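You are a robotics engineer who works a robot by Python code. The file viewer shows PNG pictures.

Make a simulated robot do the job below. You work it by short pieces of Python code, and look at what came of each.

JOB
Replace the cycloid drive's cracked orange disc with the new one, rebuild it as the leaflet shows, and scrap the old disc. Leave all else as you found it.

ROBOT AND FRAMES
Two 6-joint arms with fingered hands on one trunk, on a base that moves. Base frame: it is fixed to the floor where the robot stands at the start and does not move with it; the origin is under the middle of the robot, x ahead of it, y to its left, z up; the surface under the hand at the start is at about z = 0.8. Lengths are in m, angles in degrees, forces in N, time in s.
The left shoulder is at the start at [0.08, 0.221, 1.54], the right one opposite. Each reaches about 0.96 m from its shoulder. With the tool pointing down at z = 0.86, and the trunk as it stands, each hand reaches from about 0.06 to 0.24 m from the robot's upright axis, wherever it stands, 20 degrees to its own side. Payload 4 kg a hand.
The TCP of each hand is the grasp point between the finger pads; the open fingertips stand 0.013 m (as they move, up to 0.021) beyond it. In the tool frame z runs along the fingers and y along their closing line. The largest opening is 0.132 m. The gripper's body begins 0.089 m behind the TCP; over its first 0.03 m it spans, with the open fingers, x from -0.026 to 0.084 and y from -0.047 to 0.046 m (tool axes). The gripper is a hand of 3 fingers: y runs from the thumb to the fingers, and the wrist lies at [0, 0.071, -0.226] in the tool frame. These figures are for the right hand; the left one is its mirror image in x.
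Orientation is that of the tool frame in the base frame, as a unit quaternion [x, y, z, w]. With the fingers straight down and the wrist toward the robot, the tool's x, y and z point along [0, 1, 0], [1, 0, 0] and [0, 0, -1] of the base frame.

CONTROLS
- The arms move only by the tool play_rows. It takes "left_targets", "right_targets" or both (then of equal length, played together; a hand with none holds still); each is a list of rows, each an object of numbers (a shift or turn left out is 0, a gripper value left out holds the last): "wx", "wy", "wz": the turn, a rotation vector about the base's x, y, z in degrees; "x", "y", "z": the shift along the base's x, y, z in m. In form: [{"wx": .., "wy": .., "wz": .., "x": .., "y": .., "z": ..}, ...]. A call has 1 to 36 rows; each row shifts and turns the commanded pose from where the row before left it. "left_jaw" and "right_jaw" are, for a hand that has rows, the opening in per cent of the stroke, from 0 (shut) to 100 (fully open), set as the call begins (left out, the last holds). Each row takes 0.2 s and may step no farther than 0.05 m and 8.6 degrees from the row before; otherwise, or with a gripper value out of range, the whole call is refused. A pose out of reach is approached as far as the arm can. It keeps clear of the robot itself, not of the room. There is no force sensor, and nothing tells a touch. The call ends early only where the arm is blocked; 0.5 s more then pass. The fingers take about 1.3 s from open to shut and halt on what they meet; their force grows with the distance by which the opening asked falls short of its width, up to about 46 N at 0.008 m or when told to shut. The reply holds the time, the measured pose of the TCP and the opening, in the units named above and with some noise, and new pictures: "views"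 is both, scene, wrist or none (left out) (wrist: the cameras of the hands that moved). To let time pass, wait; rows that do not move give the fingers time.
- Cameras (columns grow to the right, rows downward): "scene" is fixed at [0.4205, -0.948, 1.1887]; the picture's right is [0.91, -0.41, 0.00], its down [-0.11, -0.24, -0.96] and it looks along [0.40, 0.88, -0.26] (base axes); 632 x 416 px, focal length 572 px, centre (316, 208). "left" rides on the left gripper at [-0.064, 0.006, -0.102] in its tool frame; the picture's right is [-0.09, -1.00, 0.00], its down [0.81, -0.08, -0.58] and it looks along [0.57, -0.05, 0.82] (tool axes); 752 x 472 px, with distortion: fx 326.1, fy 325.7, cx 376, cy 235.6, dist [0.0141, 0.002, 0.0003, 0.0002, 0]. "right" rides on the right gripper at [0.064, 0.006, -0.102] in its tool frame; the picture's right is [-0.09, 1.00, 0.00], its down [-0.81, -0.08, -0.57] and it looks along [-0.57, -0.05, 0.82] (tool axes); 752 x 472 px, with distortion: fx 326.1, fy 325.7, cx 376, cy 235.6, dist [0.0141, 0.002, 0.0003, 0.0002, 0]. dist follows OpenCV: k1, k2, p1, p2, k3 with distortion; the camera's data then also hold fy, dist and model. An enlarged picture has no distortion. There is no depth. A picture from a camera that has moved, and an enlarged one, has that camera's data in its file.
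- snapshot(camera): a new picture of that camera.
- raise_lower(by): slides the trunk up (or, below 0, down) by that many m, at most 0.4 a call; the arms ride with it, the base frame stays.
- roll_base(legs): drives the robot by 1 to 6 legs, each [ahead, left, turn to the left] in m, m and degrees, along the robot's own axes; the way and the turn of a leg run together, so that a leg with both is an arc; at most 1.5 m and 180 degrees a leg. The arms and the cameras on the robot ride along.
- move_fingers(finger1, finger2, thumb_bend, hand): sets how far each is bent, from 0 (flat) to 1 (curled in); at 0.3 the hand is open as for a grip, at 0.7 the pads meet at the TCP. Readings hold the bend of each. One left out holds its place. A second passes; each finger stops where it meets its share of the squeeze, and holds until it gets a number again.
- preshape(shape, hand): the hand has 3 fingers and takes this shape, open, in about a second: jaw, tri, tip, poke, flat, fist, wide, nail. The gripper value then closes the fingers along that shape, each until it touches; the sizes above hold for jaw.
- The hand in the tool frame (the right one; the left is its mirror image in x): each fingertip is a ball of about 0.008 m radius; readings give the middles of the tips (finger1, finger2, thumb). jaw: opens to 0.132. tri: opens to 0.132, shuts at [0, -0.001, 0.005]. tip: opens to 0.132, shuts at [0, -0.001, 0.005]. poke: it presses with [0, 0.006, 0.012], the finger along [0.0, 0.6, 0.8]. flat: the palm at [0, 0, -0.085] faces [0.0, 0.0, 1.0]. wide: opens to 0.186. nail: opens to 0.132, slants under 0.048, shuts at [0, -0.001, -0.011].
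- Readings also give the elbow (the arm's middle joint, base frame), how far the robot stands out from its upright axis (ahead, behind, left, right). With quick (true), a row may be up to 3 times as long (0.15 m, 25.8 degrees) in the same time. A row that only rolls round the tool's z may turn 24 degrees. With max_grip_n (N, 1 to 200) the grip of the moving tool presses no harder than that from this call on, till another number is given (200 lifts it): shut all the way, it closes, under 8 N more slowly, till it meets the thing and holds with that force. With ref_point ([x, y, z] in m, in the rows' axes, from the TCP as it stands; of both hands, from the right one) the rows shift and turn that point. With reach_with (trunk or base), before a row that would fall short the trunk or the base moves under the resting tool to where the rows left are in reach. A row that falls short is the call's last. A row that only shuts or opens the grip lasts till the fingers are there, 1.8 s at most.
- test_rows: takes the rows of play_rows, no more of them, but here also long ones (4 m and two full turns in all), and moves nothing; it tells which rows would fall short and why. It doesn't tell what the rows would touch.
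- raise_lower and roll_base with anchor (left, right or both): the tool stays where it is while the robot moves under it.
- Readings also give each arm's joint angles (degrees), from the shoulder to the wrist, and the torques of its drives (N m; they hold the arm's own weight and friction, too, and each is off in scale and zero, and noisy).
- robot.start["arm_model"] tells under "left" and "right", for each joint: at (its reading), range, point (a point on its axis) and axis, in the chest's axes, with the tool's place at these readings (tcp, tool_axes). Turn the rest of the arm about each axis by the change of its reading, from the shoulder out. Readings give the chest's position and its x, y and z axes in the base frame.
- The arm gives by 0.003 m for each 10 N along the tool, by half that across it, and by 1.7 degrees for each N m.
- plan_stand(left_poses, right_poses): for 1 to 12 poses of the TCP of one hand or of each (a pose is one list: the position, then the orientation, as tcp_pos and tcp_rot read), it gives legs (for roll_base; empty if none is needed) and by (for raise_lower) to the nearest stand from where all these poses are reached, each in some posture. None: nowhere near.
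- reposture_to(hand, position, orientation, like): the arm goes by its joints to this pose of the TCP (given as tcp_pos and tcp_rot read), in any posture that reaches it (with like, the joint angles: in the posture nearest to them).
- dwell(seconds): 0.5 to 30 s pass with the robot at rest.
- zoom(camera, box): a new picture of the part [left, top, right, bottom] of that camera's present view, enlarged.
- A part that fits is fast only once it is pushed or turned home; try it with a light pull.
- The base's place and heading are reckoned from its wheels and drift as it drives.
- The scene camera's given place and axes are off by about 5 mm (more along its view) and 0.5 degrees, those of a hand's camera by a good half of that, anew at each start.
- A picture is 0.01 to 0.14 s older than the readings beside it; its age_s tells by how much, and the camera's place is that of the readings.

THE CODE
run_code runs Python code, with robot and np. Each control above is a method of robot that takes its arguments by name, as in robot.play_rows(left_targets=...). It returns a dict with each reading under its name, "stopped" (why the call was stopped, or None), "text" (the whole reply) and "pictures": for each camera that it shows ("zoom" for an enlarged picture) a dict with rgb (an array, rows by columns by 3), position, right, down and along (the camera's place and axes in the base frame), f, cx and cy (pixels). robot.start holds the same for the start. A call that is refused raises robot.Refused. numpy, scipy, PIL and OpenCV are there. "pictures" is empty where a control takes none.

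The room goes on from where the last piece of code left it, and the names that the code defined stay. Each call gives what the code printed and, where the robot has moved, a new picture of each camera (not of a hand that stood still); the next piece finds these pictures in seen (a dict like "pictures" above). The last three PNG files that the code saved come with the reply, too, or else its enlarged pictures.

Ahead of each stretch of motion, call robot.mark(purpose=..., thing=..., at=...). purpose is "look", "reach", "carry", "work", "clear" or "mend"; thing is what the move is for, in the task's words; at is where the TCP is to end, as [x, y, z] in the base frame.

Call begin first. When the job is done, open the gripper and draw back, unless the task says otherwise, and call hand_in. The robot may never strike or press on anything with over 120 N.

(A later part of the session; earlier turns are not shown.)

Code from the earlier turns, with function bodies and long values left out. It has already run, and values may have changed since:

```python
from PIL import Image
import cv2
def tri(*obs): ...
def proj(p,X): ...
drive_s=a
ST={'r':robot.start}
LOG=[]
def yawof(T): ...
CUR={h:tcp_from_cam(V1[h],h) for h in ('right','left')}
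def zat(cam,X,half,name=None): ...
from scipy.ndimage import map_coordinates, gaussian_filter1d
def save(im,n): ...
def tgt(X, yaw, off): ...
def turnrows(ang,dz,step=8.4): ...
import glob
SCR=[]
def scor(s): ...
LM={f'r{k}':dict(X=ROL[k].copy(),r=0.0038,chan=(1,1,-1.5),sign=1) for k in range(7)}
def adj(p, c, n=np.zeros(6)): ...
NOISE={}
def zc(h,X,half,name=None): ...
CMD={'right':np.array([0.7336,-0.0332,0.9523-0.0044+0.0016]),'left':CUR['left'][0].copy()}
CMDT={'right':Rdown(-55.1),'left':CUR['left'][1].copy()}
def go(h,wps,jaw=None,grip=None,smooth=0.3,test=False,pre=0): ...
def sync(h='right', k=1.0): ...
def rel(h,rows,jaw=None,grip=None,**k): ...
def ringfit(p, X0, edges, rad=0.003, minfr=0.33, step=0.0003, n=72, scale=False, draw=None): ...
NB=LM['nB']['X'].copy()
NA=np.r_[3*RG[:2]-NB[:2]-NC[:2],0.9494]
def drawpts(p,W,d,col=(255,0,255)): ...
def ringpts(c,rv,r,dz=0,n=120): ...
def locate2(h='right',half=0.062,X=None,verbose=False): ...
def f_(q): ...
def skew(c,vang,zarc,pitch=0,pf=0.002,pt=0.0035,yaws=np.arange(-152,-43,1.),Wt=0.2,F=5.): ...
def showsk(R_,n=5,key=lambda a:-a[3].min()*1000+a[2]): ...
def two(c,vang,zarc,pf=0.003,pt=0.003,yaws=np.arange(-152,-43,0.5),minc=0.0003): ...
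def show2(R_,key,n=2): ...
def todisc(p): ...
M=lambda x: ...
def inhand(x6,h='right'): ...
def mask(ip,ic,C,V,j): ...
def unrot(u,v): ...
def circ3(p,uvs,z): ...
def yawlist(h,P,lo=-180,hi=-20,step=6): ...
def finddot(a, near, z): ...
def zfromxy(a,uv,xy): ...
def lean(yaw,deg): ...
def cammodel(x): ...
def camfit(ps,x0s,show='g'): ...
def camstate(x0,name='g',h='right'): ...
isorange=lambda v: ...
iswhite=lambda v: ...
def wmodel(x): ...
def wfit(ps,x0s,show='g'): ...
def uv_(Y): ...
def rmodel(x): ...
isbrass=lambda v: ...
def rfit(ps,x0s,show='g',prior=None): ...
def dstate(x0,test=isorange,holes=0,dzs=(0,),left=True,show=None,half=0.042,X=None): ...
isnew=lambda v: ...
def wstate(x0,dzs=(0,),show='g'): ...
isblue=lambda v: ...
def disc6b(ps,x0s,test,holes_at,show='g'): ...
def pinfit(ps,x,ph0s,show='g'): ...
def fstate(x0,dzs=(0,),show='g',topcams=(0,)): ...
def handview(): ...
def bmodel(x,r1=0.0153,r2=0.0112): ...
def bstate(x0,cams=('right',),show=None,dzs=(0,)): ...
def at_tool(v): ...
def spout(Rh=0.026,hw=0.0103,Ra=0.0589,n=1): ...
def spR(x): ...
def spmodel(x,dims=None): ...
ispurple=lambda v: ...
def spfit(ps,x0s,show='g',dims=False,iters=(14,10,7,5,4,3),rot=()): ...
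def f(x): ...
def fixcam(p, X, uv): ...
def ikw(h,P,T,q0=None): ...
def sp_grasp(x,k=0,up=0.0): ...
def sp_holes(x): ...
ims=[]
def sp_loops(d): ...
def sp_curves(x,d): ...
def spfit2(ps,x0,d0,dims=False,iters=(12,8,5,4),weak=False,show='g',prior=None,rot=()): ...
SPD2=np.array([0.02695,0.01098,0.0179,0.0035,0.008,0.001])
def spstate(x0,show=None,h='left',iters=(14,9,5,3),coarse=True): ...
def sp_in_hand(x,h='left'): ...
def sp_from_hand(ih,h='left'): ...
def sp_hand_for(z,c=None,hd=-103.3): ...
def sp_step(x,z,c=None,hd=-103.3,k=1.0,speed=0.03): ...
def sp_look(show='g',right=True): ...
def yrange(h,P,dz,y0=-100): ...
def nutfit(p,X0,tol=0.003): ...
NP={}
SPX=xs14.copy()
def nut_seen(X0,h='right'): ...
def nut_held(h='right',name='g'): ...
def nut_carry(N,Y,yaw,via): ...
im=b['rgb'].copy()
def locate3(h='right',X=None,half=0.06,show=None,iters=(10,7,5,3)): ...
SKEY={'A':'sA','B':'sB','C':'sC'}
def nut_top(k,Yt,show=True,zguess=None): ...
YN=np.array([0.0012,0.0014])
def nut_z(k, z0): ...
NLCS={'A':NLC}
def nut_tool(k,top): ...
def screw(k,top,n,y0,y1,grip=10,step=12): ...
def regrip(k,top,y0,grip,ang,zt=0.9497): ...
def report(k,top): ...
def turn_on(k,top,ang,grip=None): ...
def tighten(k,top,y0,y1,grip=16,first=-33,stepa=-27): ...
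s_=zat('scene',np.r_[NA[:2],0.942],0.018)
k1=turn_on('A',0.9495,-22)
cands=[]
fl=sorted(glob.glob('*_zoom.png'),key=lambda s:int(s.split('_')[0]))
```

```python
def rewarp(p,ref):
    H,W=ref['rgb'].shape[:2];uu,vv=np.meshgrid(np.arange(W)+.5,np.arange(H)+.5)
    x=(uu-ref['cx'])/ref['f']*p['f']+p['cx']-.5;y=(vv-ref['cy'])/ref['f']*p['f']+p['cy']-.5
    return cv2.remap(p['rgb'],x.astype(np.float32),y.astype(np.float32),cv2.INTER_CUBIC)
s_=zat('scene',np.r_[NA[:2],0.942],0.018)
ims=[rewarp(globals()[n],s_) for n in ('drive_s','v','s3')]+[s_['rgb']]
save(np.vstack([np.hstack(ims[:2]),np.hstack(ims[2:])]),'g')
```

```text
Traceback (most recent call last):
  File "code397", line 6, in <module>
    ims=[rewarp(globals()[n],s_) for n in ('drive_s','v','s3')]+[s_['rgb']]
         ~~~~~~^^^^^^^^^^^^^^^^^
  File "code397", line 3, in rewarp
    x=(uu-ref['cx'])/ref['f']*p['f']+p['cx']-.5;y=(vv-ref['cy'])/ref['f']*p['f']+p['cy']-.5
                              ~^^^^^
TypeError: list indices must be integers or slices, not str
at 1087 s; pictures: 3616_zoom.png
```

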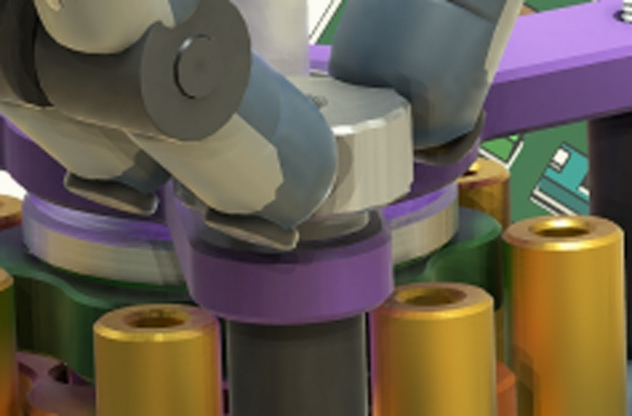

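```python
ims=[rewarp(globals()[n_],s_) for n_ in ('drive_s','s3','s5')]+[s_['rgb']]
save(np.vstack([np.hstack(ims[:2]),np.hstack(ims[2:])]),'g')
```

```text
at 1087 s; pictures: g.png
```

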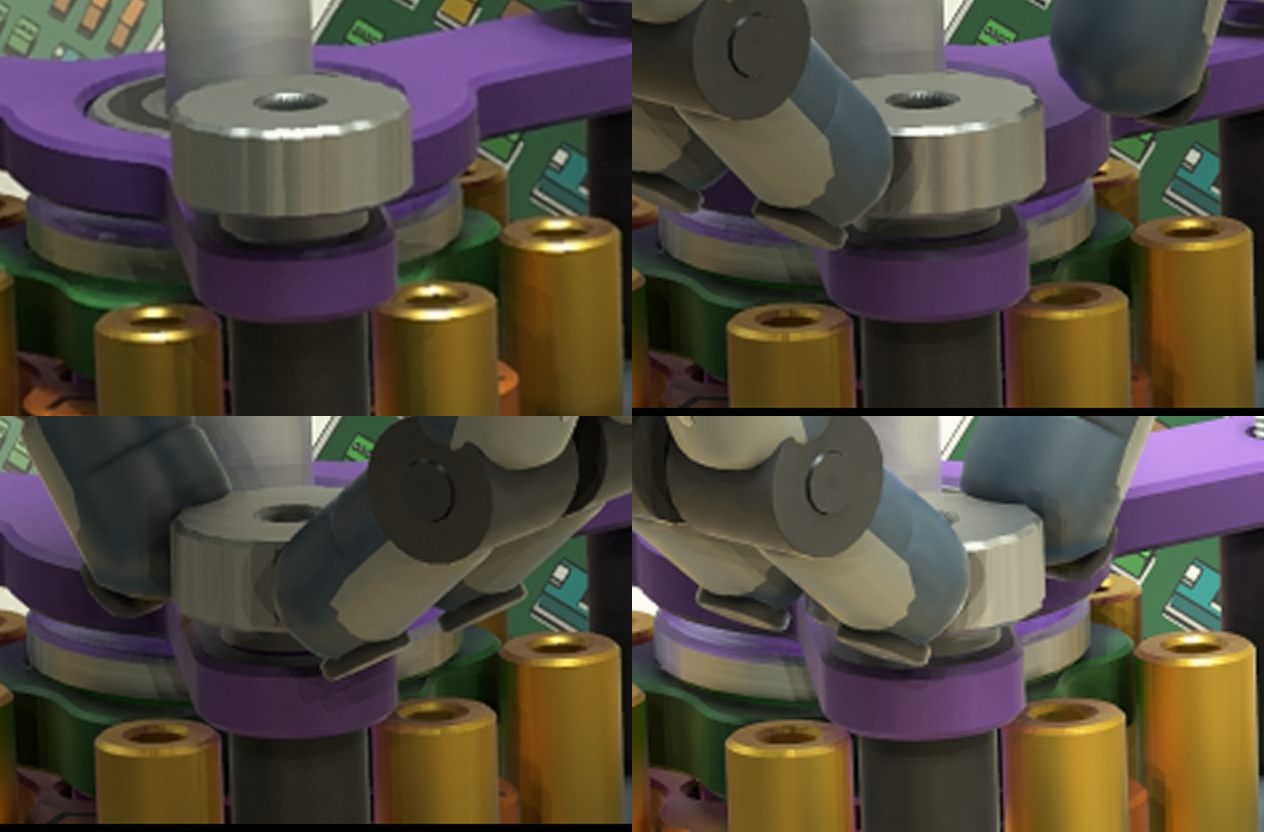

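```python
def edge_v(im,u0,u1,v0,v1,sg):
    g=im[v0-6:v1+6,u0:u1].astype(float).mean(2);out=[]
    G=gaussian_filter1d(g,2.5,axis=0,order=1)*sg;G=G[6:-6]
    for c_ in G.T:
        j=c_[1:-1].argmax()+1;den=c_[j-1]-2*c_[j]+c_[j+1];out.append(v0+j+(0.5*(c_[j-1]-c_[j+1])/den if den<0 else 0))
    return round(float(np.median(out)),2)
for nm_,im in zip(('start','s3','now'),(ims[0],ims[1],ims[3])):
    print(nm_,'knurl bottom',edge_v(im,345,365,200,222,-1),'spider bottom',edge_v(im,270,320,310,330,-1),'roller top',edge_v(im,420,450,274,290,1))
```

```text
start knurl bottom 208.07 spider bottom 321.8 roller top 285.55
s3 knurl bottom 207.46 spider bottom 321.64 roller top 280.58
now knurl bottom 210.79 spider bottom 323.82 roller top 281.5
at 1087 s; pictures: none, as the robot has not moved
```

```python
k0=regrip('A',0.9495,-90,18,-13,zt=0.9492)
k1=turn_on('A',0.9495,-13);print('turned',(k1-k0+17)%20-17)
```

```text
t=1090.2 [ 0.7314 -0.0375  0.9503] [0.7327, -0.0408, 0.951] yaw -89.8 open 0.034 bend [0.6, 0.6, 0.6]
open: knurl 7.04 z 0.95002 corr [-0.7  1.1 -1.4]
  t=1091.8 [ 0.7324 -0.0362  0.9483] [0.7323, -0.0374, 0.9491] yaw -102.8 open 0.0175 bend [0.65, 0.66, 0.64]
 yaw -102.5 (cmd -103.0) knurl 14.15 z 0.94991 in tool [ 0.7  2.  -0.7] [0.85, 13.52, -0.47, 5.91, 0.06, -0.52, 0.38] [0.65, 0.66, 0.64]
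  t=1092.9 [ 0.7323 -0.0378  0.9482] [0.7328, -0.0378, 0.9493] yaw -115.2 open 0.017 bend [0.66, 0.66, 0.64]
 yaw -114.9 (cmd -116.0) knurl 4.23 z 0.94996 in tool [ 0.4  1.6 -0.6] [0.0, 11.69, -0.63, 5.76, 0.06, -0.63, 0.56] [0.66, 0.66, 0.64]
turned -9.92
at 1093 s; pictures: scene, right, 3626_zoom.png, 3629_zoom.png, 3631_zoom.png
```

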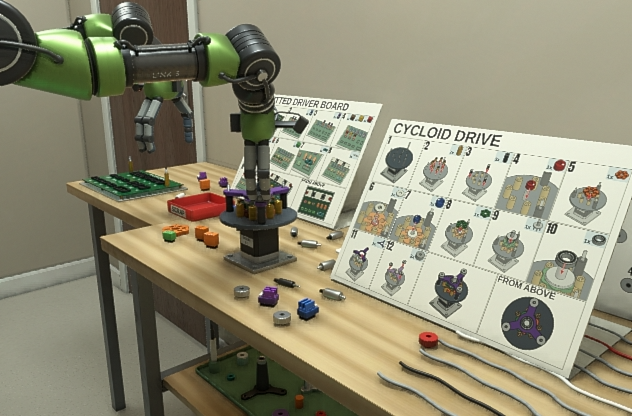

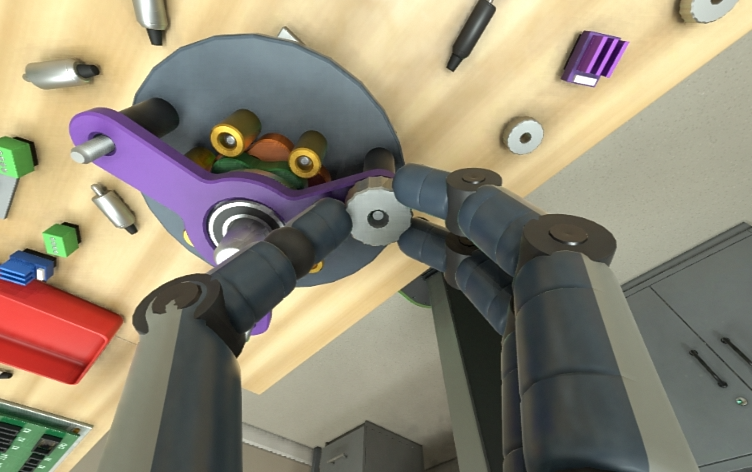

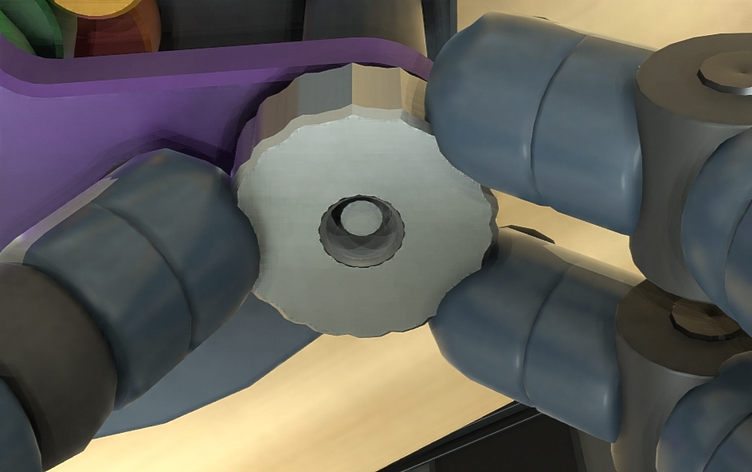

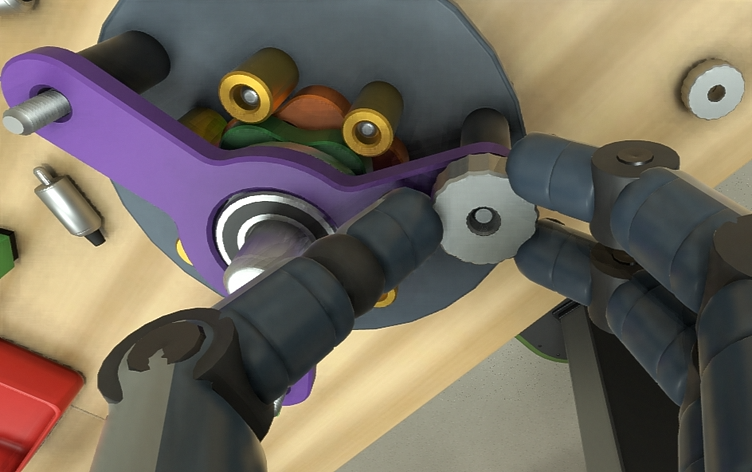

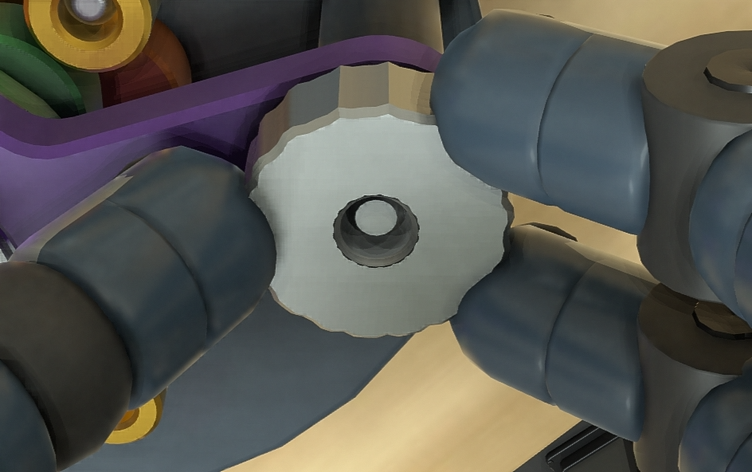

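```python
k2=turn_on('A',0.9495,-13);print('turned',(k2-k1+17)%20-17)
s_=zat('scene',np.r_[NA[:2],0.942],0.018);save(s_['rgb'],'s1')
```

```text
t=1094.0 [ 0.7324 -0.0374  0.949 ] [0.7325, -0.0374, 0.9493] yaw -128.1 open 0.018 bend [0.65, 0.67, 0.64]
 yaw -127.7 (cmd -129.0) knurl 0.12 z 0.95018 in tool [ 1.1  1.6 -0.3] [0.97, 11.95, -0.55, 5.74, -0.17, 0.0, 0.33] [0.65, 0.67, 0.64]
turned -4.109999999999999
at 1094 s; pictures: scene, right, s1.png
```

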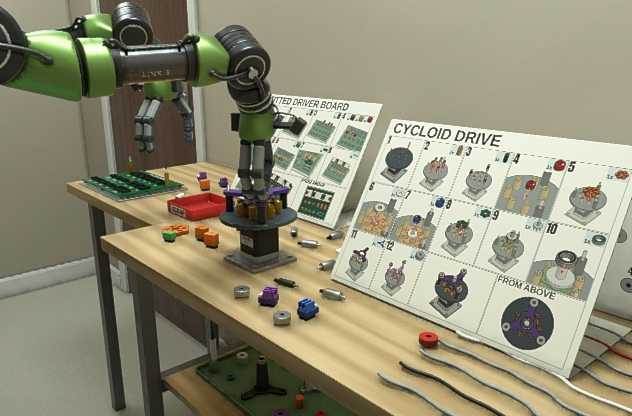

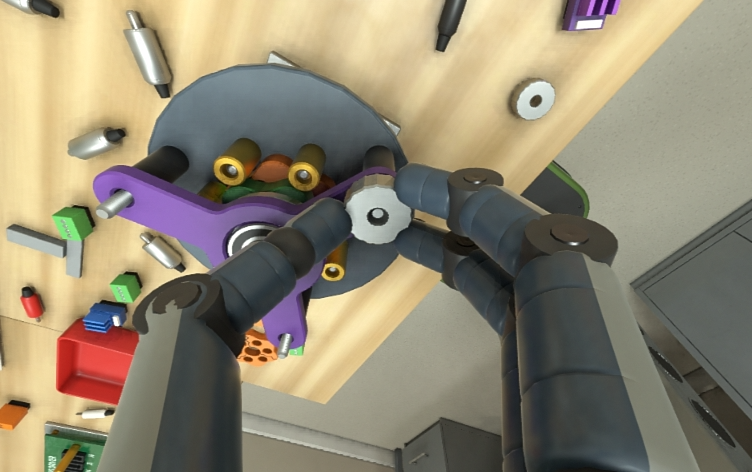

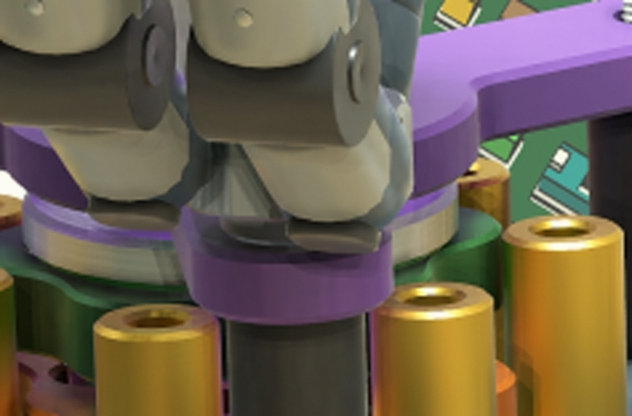

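```python
rel('right',[dict(z=0.0015),{}]);report('A',0.9495)
robot.mark(purpose='clear',thing='thumb nut 1',at=[0.732,-0.038,0.975])
rel('right',[{},{},dict(z=0.004),dict(z=0.01),dict(z=0.012)],jaw=0.036)
report('A',0.9495)
SCR.clear();print(nut_z('A',0.9487))
s_=zat('scene',np.r_[NA[:2],0.942],0.018);im=s_['rgb']
print('knurl bottom',edge_v(im,345,365,200,222,-1),'spider bottom',edge_v(im,270,320,310,330,-1))
save(np.hstack([rewarp(drive_s,s_),im]),'g')
```

```text
t=1094.6 [ 0.7323 -0.0374  0.9492] [0.7323, -0.0373, 0.9494] yaw -128.2 open 0.018 bend [0.65, 0.67, 0.64]
 yaw -127.9 (cmd -129.0) knurl 19.28 z 0.95005 in tool [ 1.4  1.6 -0.3] [0.3, 11.43, -0.53, 5.92, 0.05, -0.59, 0.52] [0.65, 0.67, 0.64]
  t=1097.0 [ 0.7326 -0.0372  0.9761] [0.7318, -0.039, 0.9773] yaw -128.5 open 0.0348 bend [0.59, 0.59, 0.6]
 yaw -128.2 (cmd -129.0) knurl 19.5 z 0.95028 in tool [ 0.8  0.2 27. ] [0.49, 14.15, -0.43, 5.99, 0.06, 0.11, 0.08] [0.59, 0.59, 0.6]
(np.float64(0.9487110622405173), np.float64(0.001038852802734087), 53)
knurl bottom 209.13 spider bottom 322.85
at 1097 s; pictures: scene, right, g.png
```

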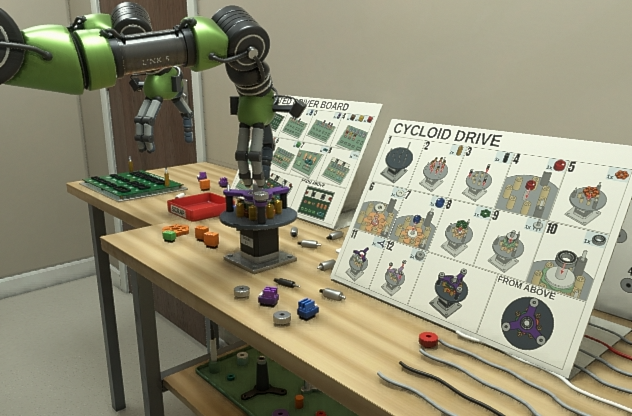

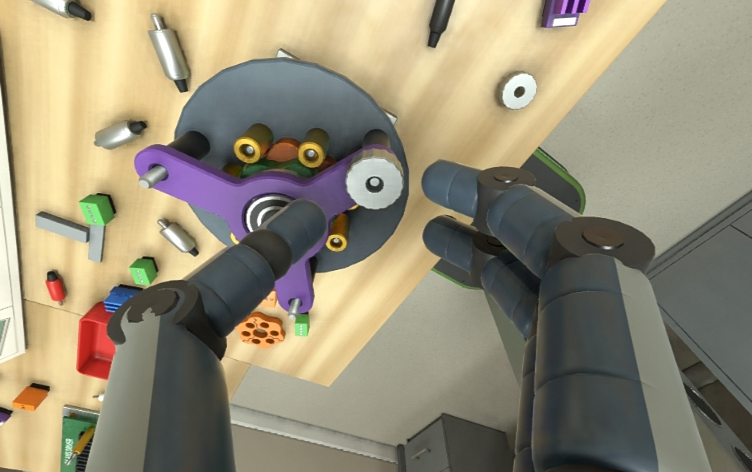

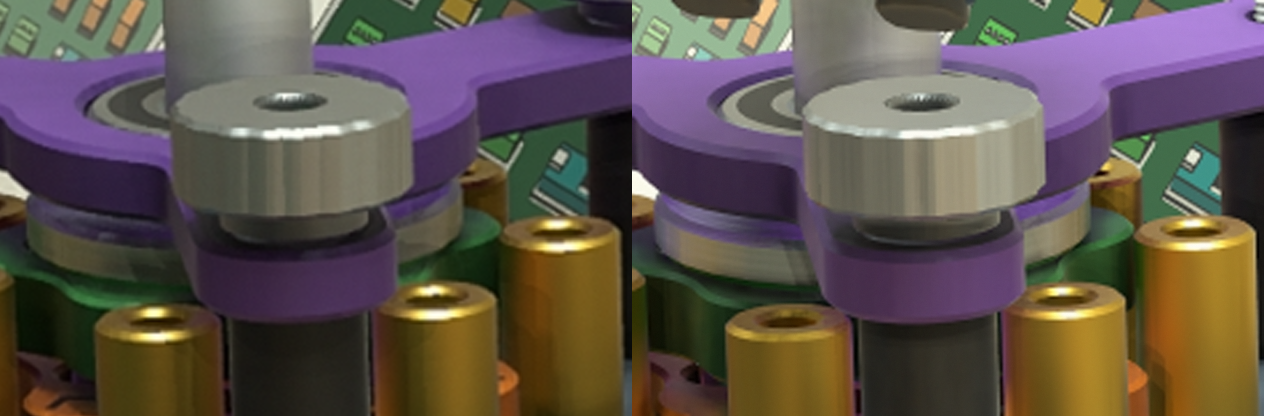

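```python
def nut_seen(X0,h='right'):
    p=zc(h,X0,0.022);s=ringfit(p,X0,[(0.00406,0,None)],0.004,minfr=0.3,step=0.0002,scale=True);X=s[0];P0,T0=CUR[h]
    im=p['rgb'].copy();drawpts(p,ringpts(X,[0,0],0.00406*s[1]),im);drawpts(p,ringpts(X,[0,0],0.0122*s[1]),im);save(im,'g')
    print(' nut',np.round(X,5),round(s[1],3),round(s[2],2),'in tool',np.round(T0.T@(X-P0)*1e3,2),'tilt',np.round(np.degrees(T0[:2,2]),2));return X,p
sync('right',0.6)
GB=tgt([NP['B'][0],NP['B'][1],0.8135],-72,[0.0005,0.0012,0])
robot.mark(purpose='reach',thing='thumb nut 2',at=[float(v) for v in GB])
wps=[(np.array([0.715,-0.13,0.965]),-110,0.18),(GB+[0,0,0.07],-72,0.18),(GB+[0,0,0.025],-72,0.08)]
t=go('right',wps,test=True)
if 'short' not in t:
    go('right',wps)
    X,p=nut_seen(np.r_[NP['B'][:2],0.8155]);print(CMD['right'])
```

```text
12 every row is in reach
  t=1099.9 [ 0.6906 -0.2338  0.8396] [0.6907, -0.2353, 0.84] yaw -71.9 open 0.0348 bend [0.59, 0.59, 0.6]
 nut [ 0.6898 -0.237   0.8155] 0.952 0.67 in tool [-1.81  2.79 24.08] tilt [0.2  0.01]
[ 0.6891 -0.2356  0.8385]
at 1100 s; pictures: scene, right, g.png
```

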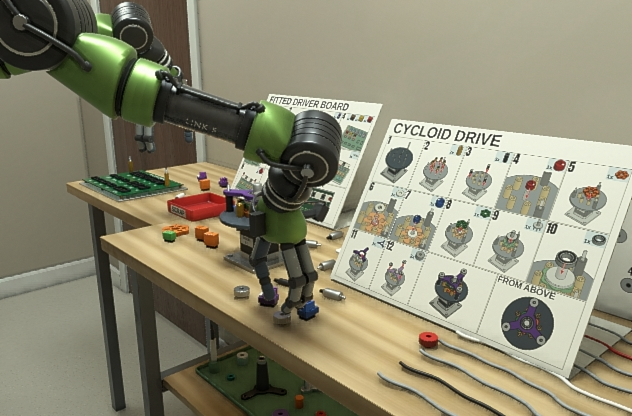

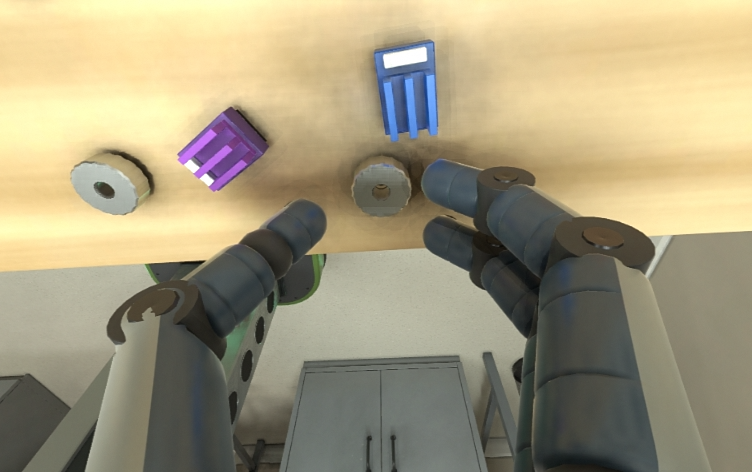

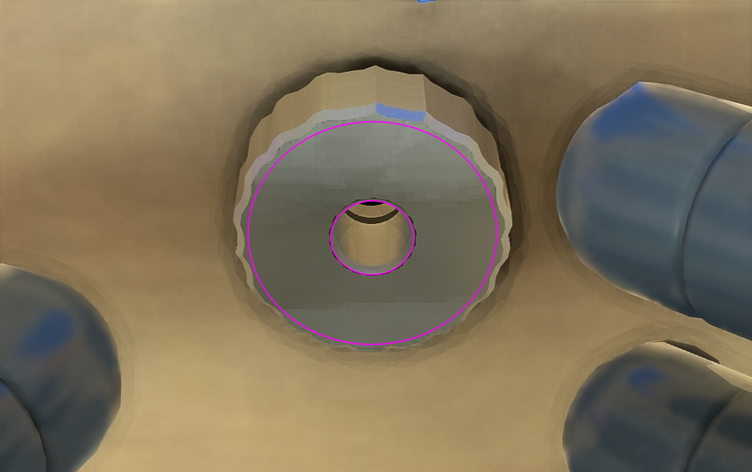

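```python
P0,T0=CUR['right'];d=X-T0@np.array([0.0007,0.0014,-0.002])-P0;print(d)
go('right',[(CMD['right']+d,None,0.05)])
X,p=nut_seen(np.r_[NP['B'][:2],0.8155]);print(CMD['right'],ST['r']['right_joint torques'])
v=CUR['right'][1].T@(X-CUR['right'][0])
if np.abs(v[:2]-YN).max()<0.0013 and -0.0035<v[2]<0.0003:
    rel('right',[{},{}],jaw=0.0,grip=6)
    Y=nut_held()
s_=zat('scene',NP['B'],0.03);save(s_['rgb'],'s1')
```

```text
[-0.0019 -0.0021 -0.0261]
  t=1101.4 [ 0.6889 -0.2366  0.8149] [0.6882, -0.2385, 0.8145] yaw -71.9 open 0.0348 bend [0.59, 0.59, 0.6]
 nut [ 0.6904 -0.2379  0.8155] 0.978 0.71 in tool [ 1.04  1.7  -0.61] tilt [0.16 0.13]
[ 0.6872 -0.2377  0.8124] [0.97, 18.09, -0.33, 4.09, 0.04, -0.46, -0.02]
  t=1102.9 [ 0.689  -0.2364  0.8151] [0.6884, -0.2384, 0.8146] yaw -71.9 open 0.0164 bend [0.63, 0.65, 0.66]
 nut in tool (x=0) [0.   2.53 1.09] scale 1.007 0.88 [[0.0124, 0.0188, 0.0066], [-0.0112, 0.0155, 0.0047], [-0.0002, -0.0171, 0.0037]] [0.88, 16.99, -0.49, 4.01, -0.17, -0.32, 0.05]
at 1103 s; pictures: scene, right, g.png, s1.png
```

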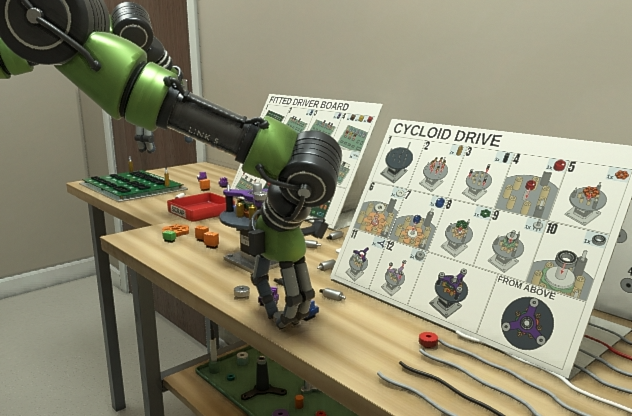

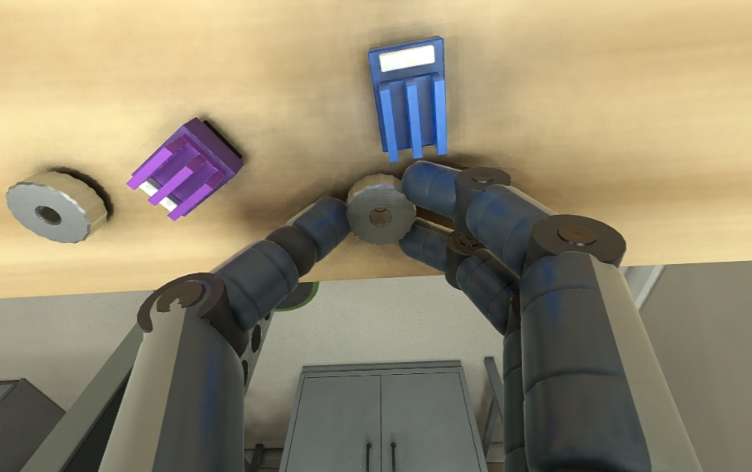

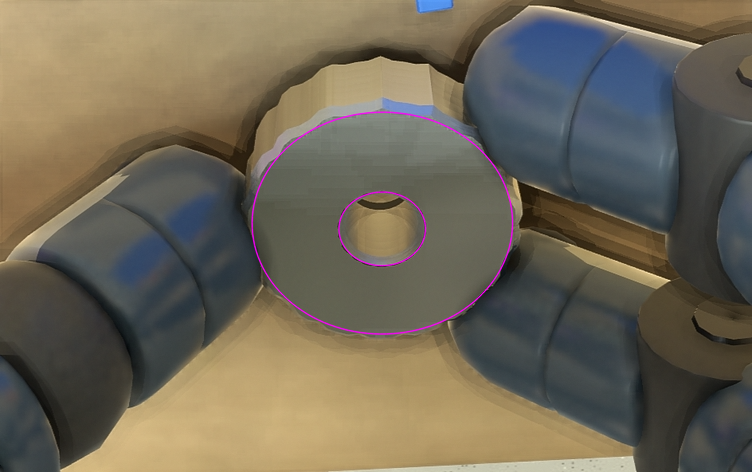

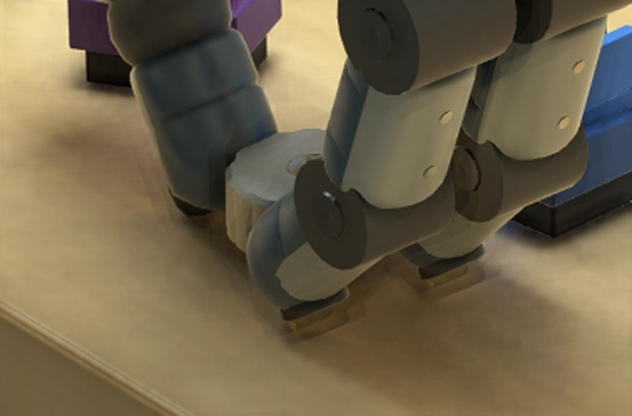

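```python
YT=np.array([0.0018,0.0024,-0.0018])
def nut_carry(N,Y,yaw,via,nm):
    G=tgt([N[0],N[1],0.9645],yaw,Y)-[0.001,0.0006,0]
    robot.mark(purpose='carry',thing=nm,at=[float(v) for v in G-[0,0,0.011]])
    wps=[(CMD['right']+[0,0,0.045],None,0.08)]+via+[(G+[0,0,0.012],yaw,0.12),(G,yaw,0.04)]
    t=go('right',wps,test=True,smooth=0.4)
    if 'short' not in t: go('right',wps,smooth=0.4)
    else: print(t)
nut_carry(NB,YT,-18,[(np.array([0.77,-0.10,0.975]),-42,0.18)],'thumb nut 2')
print(ST['r']['right_joint angles'])
def nut_views(k,Yt):
    S=LM[SKEY[k]]['X'];locate3('right',X=(SPX[:3]+S)/2,show='g1');print(ST['loc'],np.round(NOISE['right']*1e3,1))
    P0,T0=CUR['right'];X0=P0+T0@Yt;p=zc('right',X0,0.022);s=ringfit(p,X0,[(0.00406,0,None)],0.003,minfr=0.3,step=0.0002,scale=True)
    Xz=s[0];print('nut',np.round(Xz,5),'off',np.round((Xz-S)*1e3,2),'tool',np.round(T0.T@(Xz-P0)*1e3,2))
    s_=scor(zat('scene',np.r_[S[:2],0.953],0.018));b_=zc('left',np.r_[S[:2],0.953],0.02);ims=[]
    for v_ in (s_,b_):
        im=np.clip(v_['rgb']*1.2,0,255).astype(np.uint8)
        for X_,r_ in ((S,0.002),(Xz,0.00406),(Xz,0.0122)): drawpts(v_,ringpts(X_,[0,0],r_),im)
        print(np.round(proj(v_,[S,Xz]),1).tolist());ims.append(im)
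    save(ims[0],'s1');save(ims[1],'l1')
    return (p,*proj(p,Xz)[0]),s_,b_
o1,s_B,b_B=nut_views('B',YT)
```

```text
18 right hand would fall short: row 9, 10 (row 9: joint 5 at its end (1 is at the shoulder); short by 0.02 m and 3.0 degrees; another posture of the arm reaches the last pose; with reach_with the robot looks for a place from which the rows are in reach)
right hand would fall short: row 9, 10 (row 9: joint 5 at its end (1 is at the shoulder); short by 0.02 m and 3.0 degrees; another posture of the arm reaches the last pose; with reach_with the robot looks for a place from which the rows are in reach)
right fingertips at the last pose, as now bent (base frame): [[0.822, 0.04, 0.958], [0.811, 0.018, 0.959], [0.784, 0.04, 0.96]]
[33.1, 17.3, 0.0, 47.3, 29.9, -92.2, 43.9]
Traceback (most recent call last):
  File "code405", line 22, in <module>
    o1,s_B,b_B=nut_views('B',YT)
               ~~~~~~~~~^^^^^^^^
  File "code405", line 12, in nut_views
    S=LM[SKEY[k]]['X'];locate3('right',X=(SPX[:3]+S)/2,show='g1');print(ST['loc'],np.round(NOISE['right']*1e3,1))
                       ~~~~~~~^^^^^^^^^^^^^^^^^^^^^^^^^^^^^^^^^^^
  File "code385", line 2, in locate3
    p=zat(h,np.r_[SPX[:3]] if X is None else X,half);n0=NOISE[h].copy();q=adj(p,HEC[h],np.zeros(6));o=q['position']
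  File "code21", line 77, in zat
    q=robot.zoom(camera=cam,box=[int(round(x)) for x in box])['pictures']['zoom']
      ~~~~~~~~~~^^^^^^^^^^^^^^^^^^^^^^^^^^^^^^^^^^^^^^^^^^^^^
Refused: 1737 is not a number from 0 to 752
at 1103 s; pictures: scene
```

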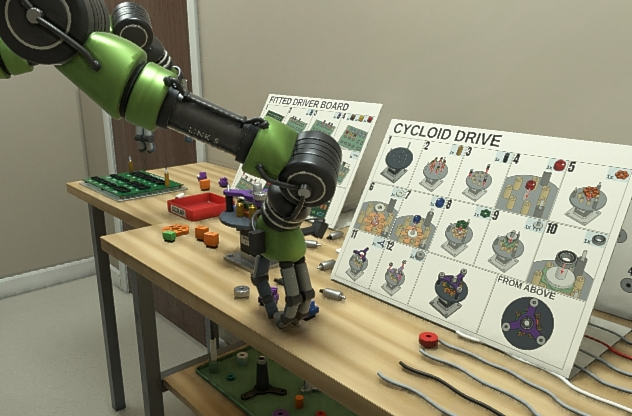

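```python
G=tgt([NB[0],NB[1],0.9645],-20,YT)-[0.001,0.0006,0]
wps=[(CMD['right']+[0,0,0.045],None,0.08),(np.array([0.775,-0.09,0.968]),-62,0.18),(G+[0,-0.02,0.005],-38,0.14),(G,-20,0.04)]
t=go('right',wps,test=True,smooth=0.4)
if 'short' not in t:
    go('right',wps,smooth=0.4);print(ST['r']['right_joint angles'])
    o1,s_B,b_B=nut_views('B',YT)
```

```text
17 every row is in reach
  t=1106.9 [0.7999 0.0347 0.9641] [0.7999, 0.0348, 0.9643] yaw -20.1 open 0.0159 bend [0.63, 0.65, 0.66]
[-3.5, 37.2, 0.0, 41.9, 23.5, -111.7, 37.4]
('spider', 101, 108) [-1.4  1.6 -0.4 -1.5  3.3  4.5]
nut [0.8019 0.0369 0.9656] off [-0.46  1.23 19.06] tool [ 2.08  3.01 -1.8 ]
[[292.5, 243.4], [282.5, 82.6]]
[[377.9, 169.7], [373.2, 408.5]]
at 1107 s; pictures: scene, right, g1.png, s1.png, l1.png
```

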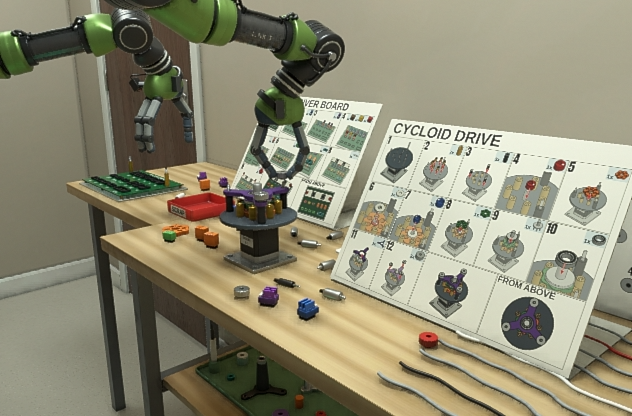

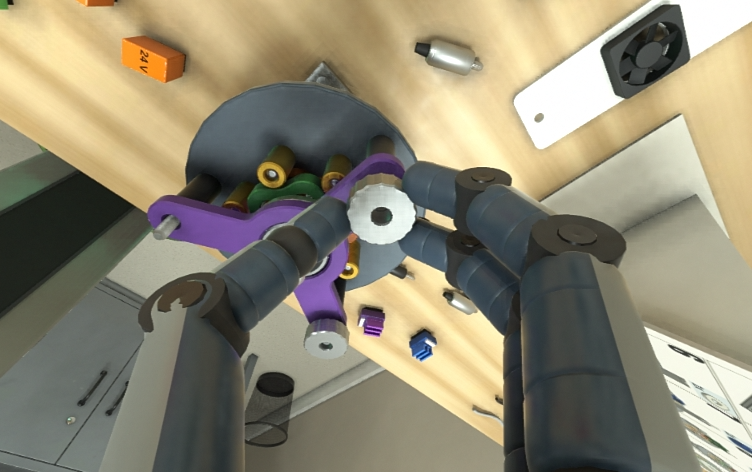

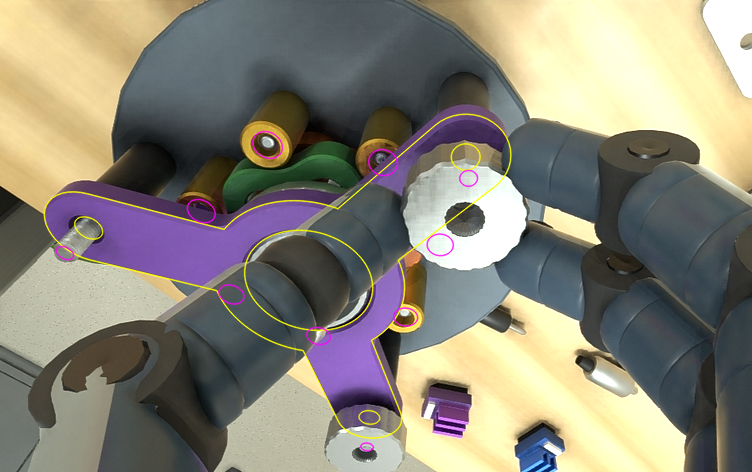

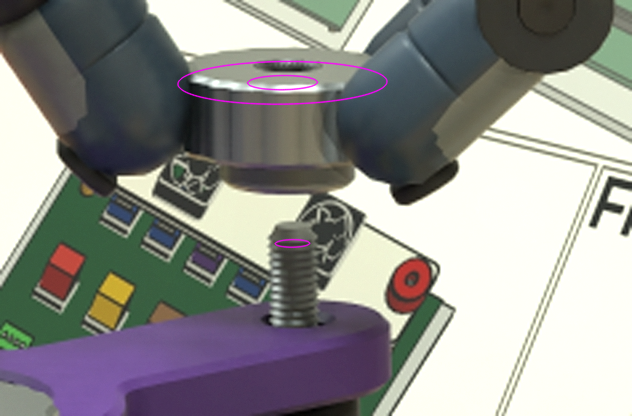

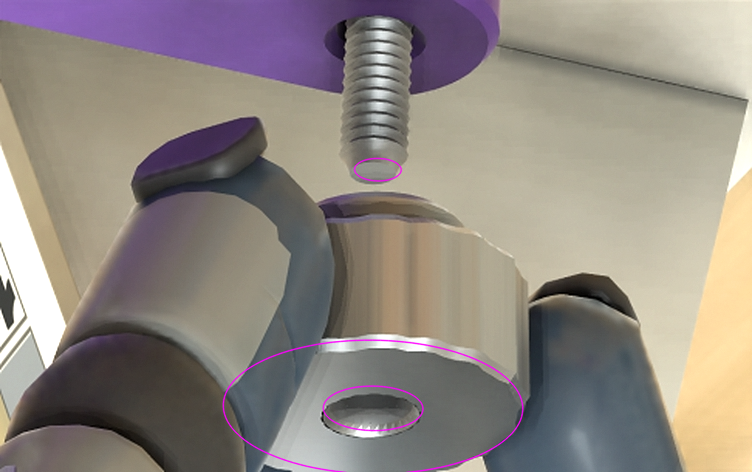

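```python
SB=LM['sB']['X']
NSC=fixcam(s_B,SB,(293,225));NLC=fixcam(b_B,SB,(374,172));NLCS['B']=NLC
o2=(adj(s_B,np.zeros(6),NSC),287,65);o3=(adj(b_B,np.zeros(6),NLC),371,415)
print(tri(o1,o2,o3),tri(o2,o3))
Xn=tri(o1,o2,o3)[0];P0,T0=CUR['right'];YT=T0.T@(Xn-P0);print(YT,(Xn-SB)*1e3)
d=np.r_[(SB-Xn)[:2],0.9615-Xn[2]]
go('right',[(CMD['right']+d,None,0.02)])
Xz,Xa=nut_top('B',YT)
```

```text
(array([0.8022, 0.0368, 0.9656]), [0.0003, 0.0002, 0.0002]) (array([0.8023, 0.0366, 0.9656]), [0.0001, 0.0001])
[ 0.0021  0.0033 -0.0019] [-0.2178  1.1331 19.1032]
  t=1107.9 [0.7997 0.0345 0.9601] [0.8006, 0.0329, 0.9609] yaw -20.2 open 0.0153 bend [0.63, 0.65, 0.66]
  ('spider', 100, 107) TCP [0.7987 0.035  0.9595] at z 0.9614 off [-0.29  0.46] | on axis z 0.96091 side 0.46 in tool [ 1.95  2.74 -1.37] knurl (np.int64(18), 5.3, 0.119) [0.27, 27.16, -0.58, 4.89, 0.01, -0.77, -0.06]
at 1108 s; pictures: scene, right, g.png
```

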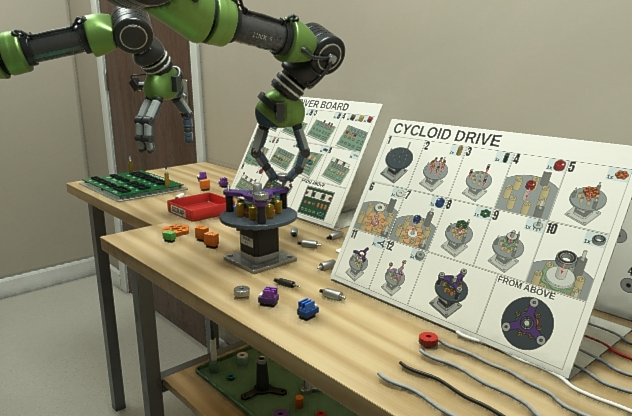

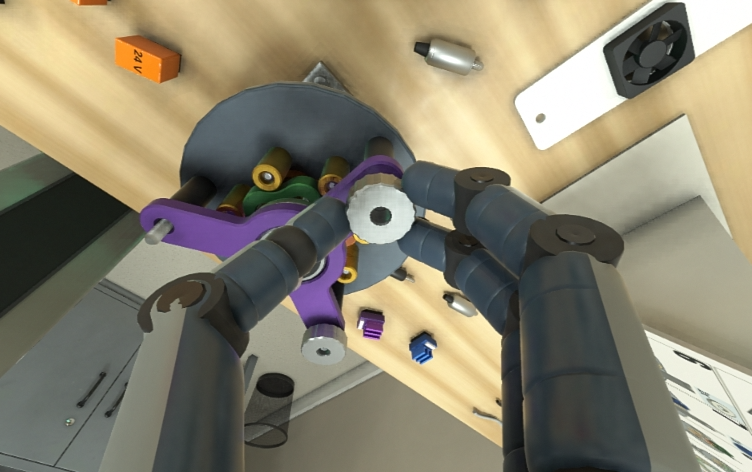

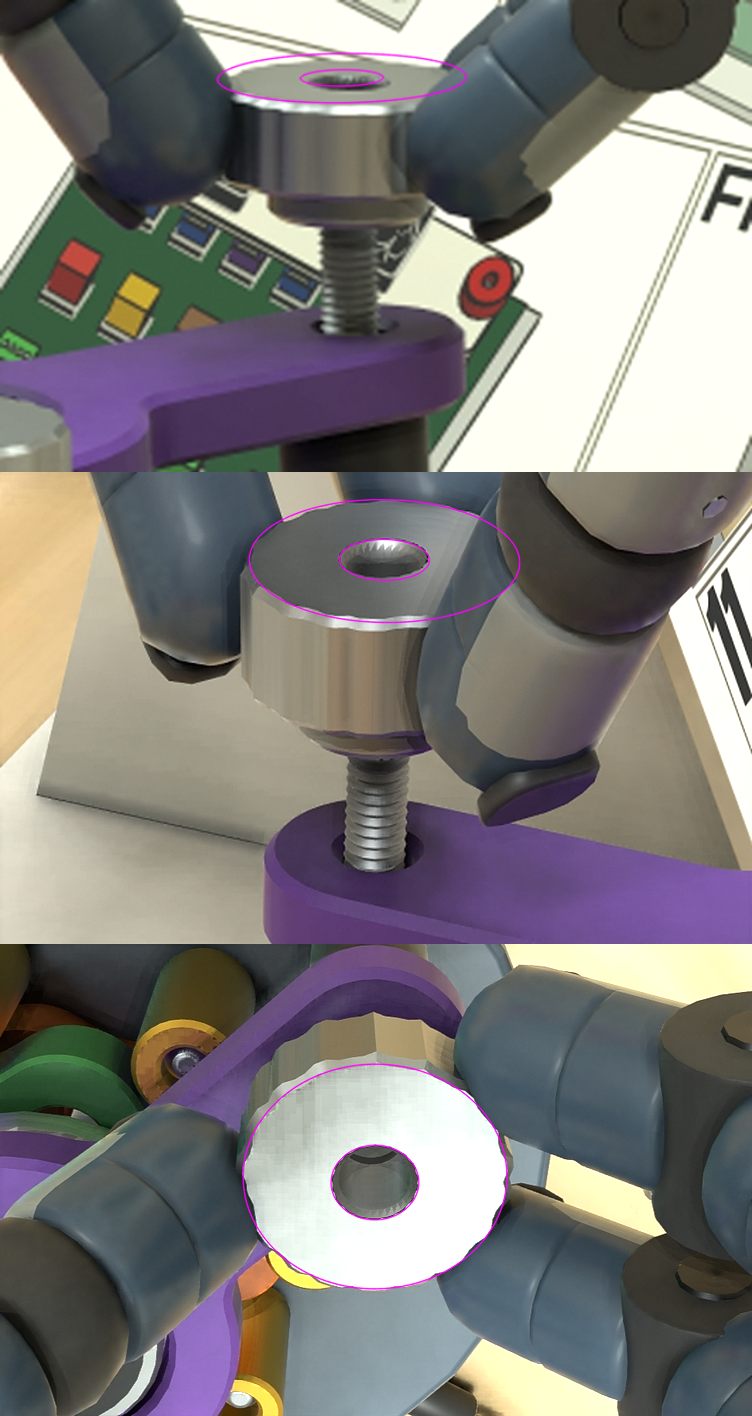

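```python
rel('right',[dict(x=0.0001,y=-0.0003,z=-0.0012),dict(z=-0.002),dict(z=-0.002),dict(z=-0.002),dict(z=-0.0012)])
Xz,Xa=nut_top('B',YT);print(nut_z('B',0.953),CMD['right'])
```

```text
t=1109.5 [0.8    0.033  0.9518] [0.8003, 0.0323, 0.9515] yaw -20.2 open 0.015 bend [0.64, 0.66, 0.66]
  ('spider', 95, 101) TCP [0.7989 0.0345 0.9516] at z 0.9534 off [-0.83  0.42] | on axis z 0.95336 side 0.93 in tool [ 2.4   1.97 -1.81] knurl (np.int64(18), 5.08, 0.132) [0.8, 26.59, -0.32, 4.19, -0.19, -0.72, 0.11]
(np.float64(0.953127855624778), np.float64(0.0002715424211534513), 44) [0.7987 0.0328 0.9502]
at 1110 s; pictures: scene, right, g.png
```

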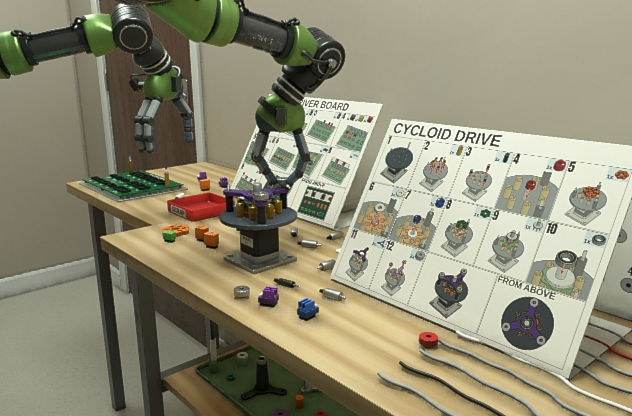

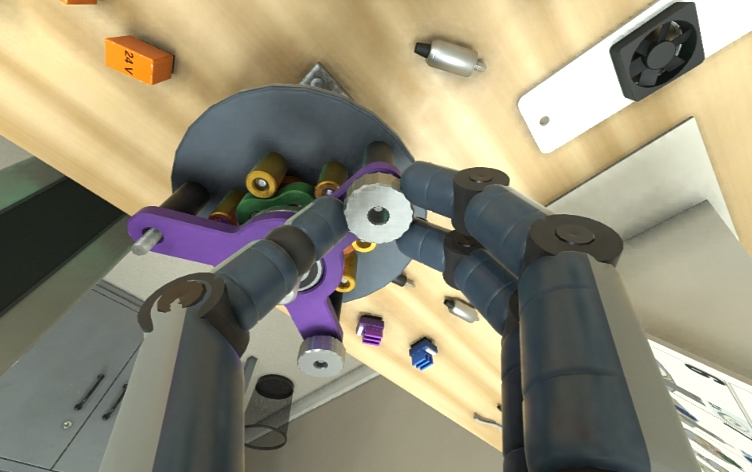

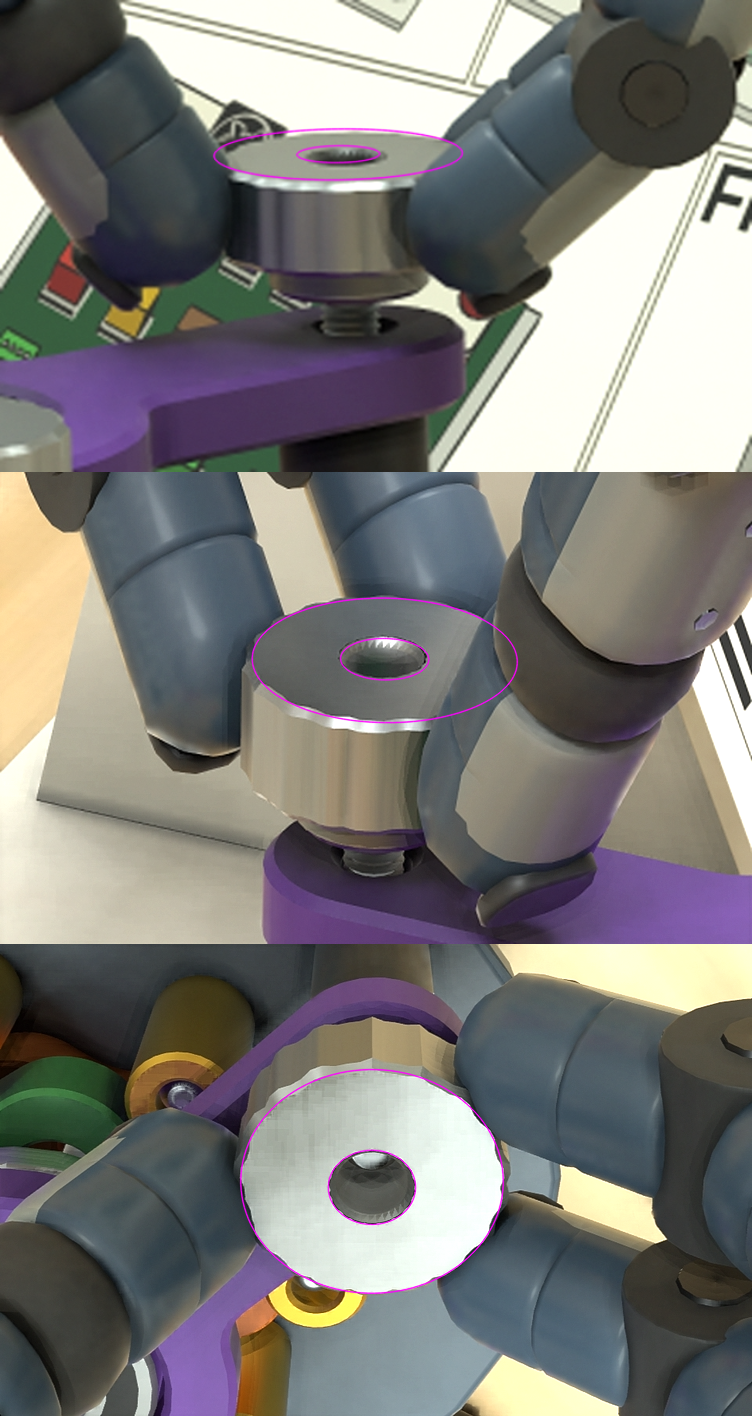

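```python
robot.mark(purpose='work',thing='thumb nut 2',at=[0.8024,0.0357,0.949])
rel('right',turnrows(-129,-0.0010,step=12),grip=8,ref_point=[float(x) for x in CMDT['right']@np.array([0.0014,0.0020,0])])
locate2('right');print(ST['loc'],np.round(NOISE['right']*1e3,1))
xq=spfit2([zc('right',SPX[:3],0.065)],SPX,SPD2,show=None,iters=(8,5,3),prior=lambda x:np.r_[(x[2]-0.9355)/0.0001,x[3:5]/0.001])
xl=spfit2([adj(zc('left',SPX[:3],0.055),np.zeros(6),NLC)],SPX,SPD2,show=None,iters=(8,5,3),prior=lambda x:np.r_[(x[2]-0.9355)/0.0001,x[3:5]/0.001])
print(SPX,np.degrees(SPX[5]))
Xz,Xa=nut_top('B',YT);print(nut_z('B',0.953),CMD['right'])
```

```text
t=1112.5 [0.8032 0.0378 0.9509] [0.8053, 0.037, 0.9506] yaw -148.9 open 0.0162 bend [0.65, 0.66, 0.66]
('r0 r6 sA p0 p6', [0.7, 0.9, 1.5]) [ 0.3 -0.3  0.1  0.1 -0.2  0.6]
[0.7462 0.0186 0.9355] [   0.      0.   -103.83] [] 46 55
[0.7454 0.0191 0.9355] [   0.     -0.02 -103.81] [] 87 98
[ 0.7451  0.0187  0.9355  0.      0.     -1.8058] -103.46615497339846
  ('spider', 47, 59) TCP [0.8023 0.0379 0.9511] at z 0.9529 off [-1.06  0.52] | on axis z 0.95439 side 0.73 in tool [ 1.84  1.82 -3.32] knurl (np.int64(18), 3.69, 0.136) [2.06, 17.22, -0.62, 5.6, -0.73, 0.51, -0.32]
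(np.float64(0.9529197823968679), np.float64(0.0001546173874376468), 55) [0.8021 0.0356 0.9492]
at 1113 s; pictures: scene, right, g.png
```

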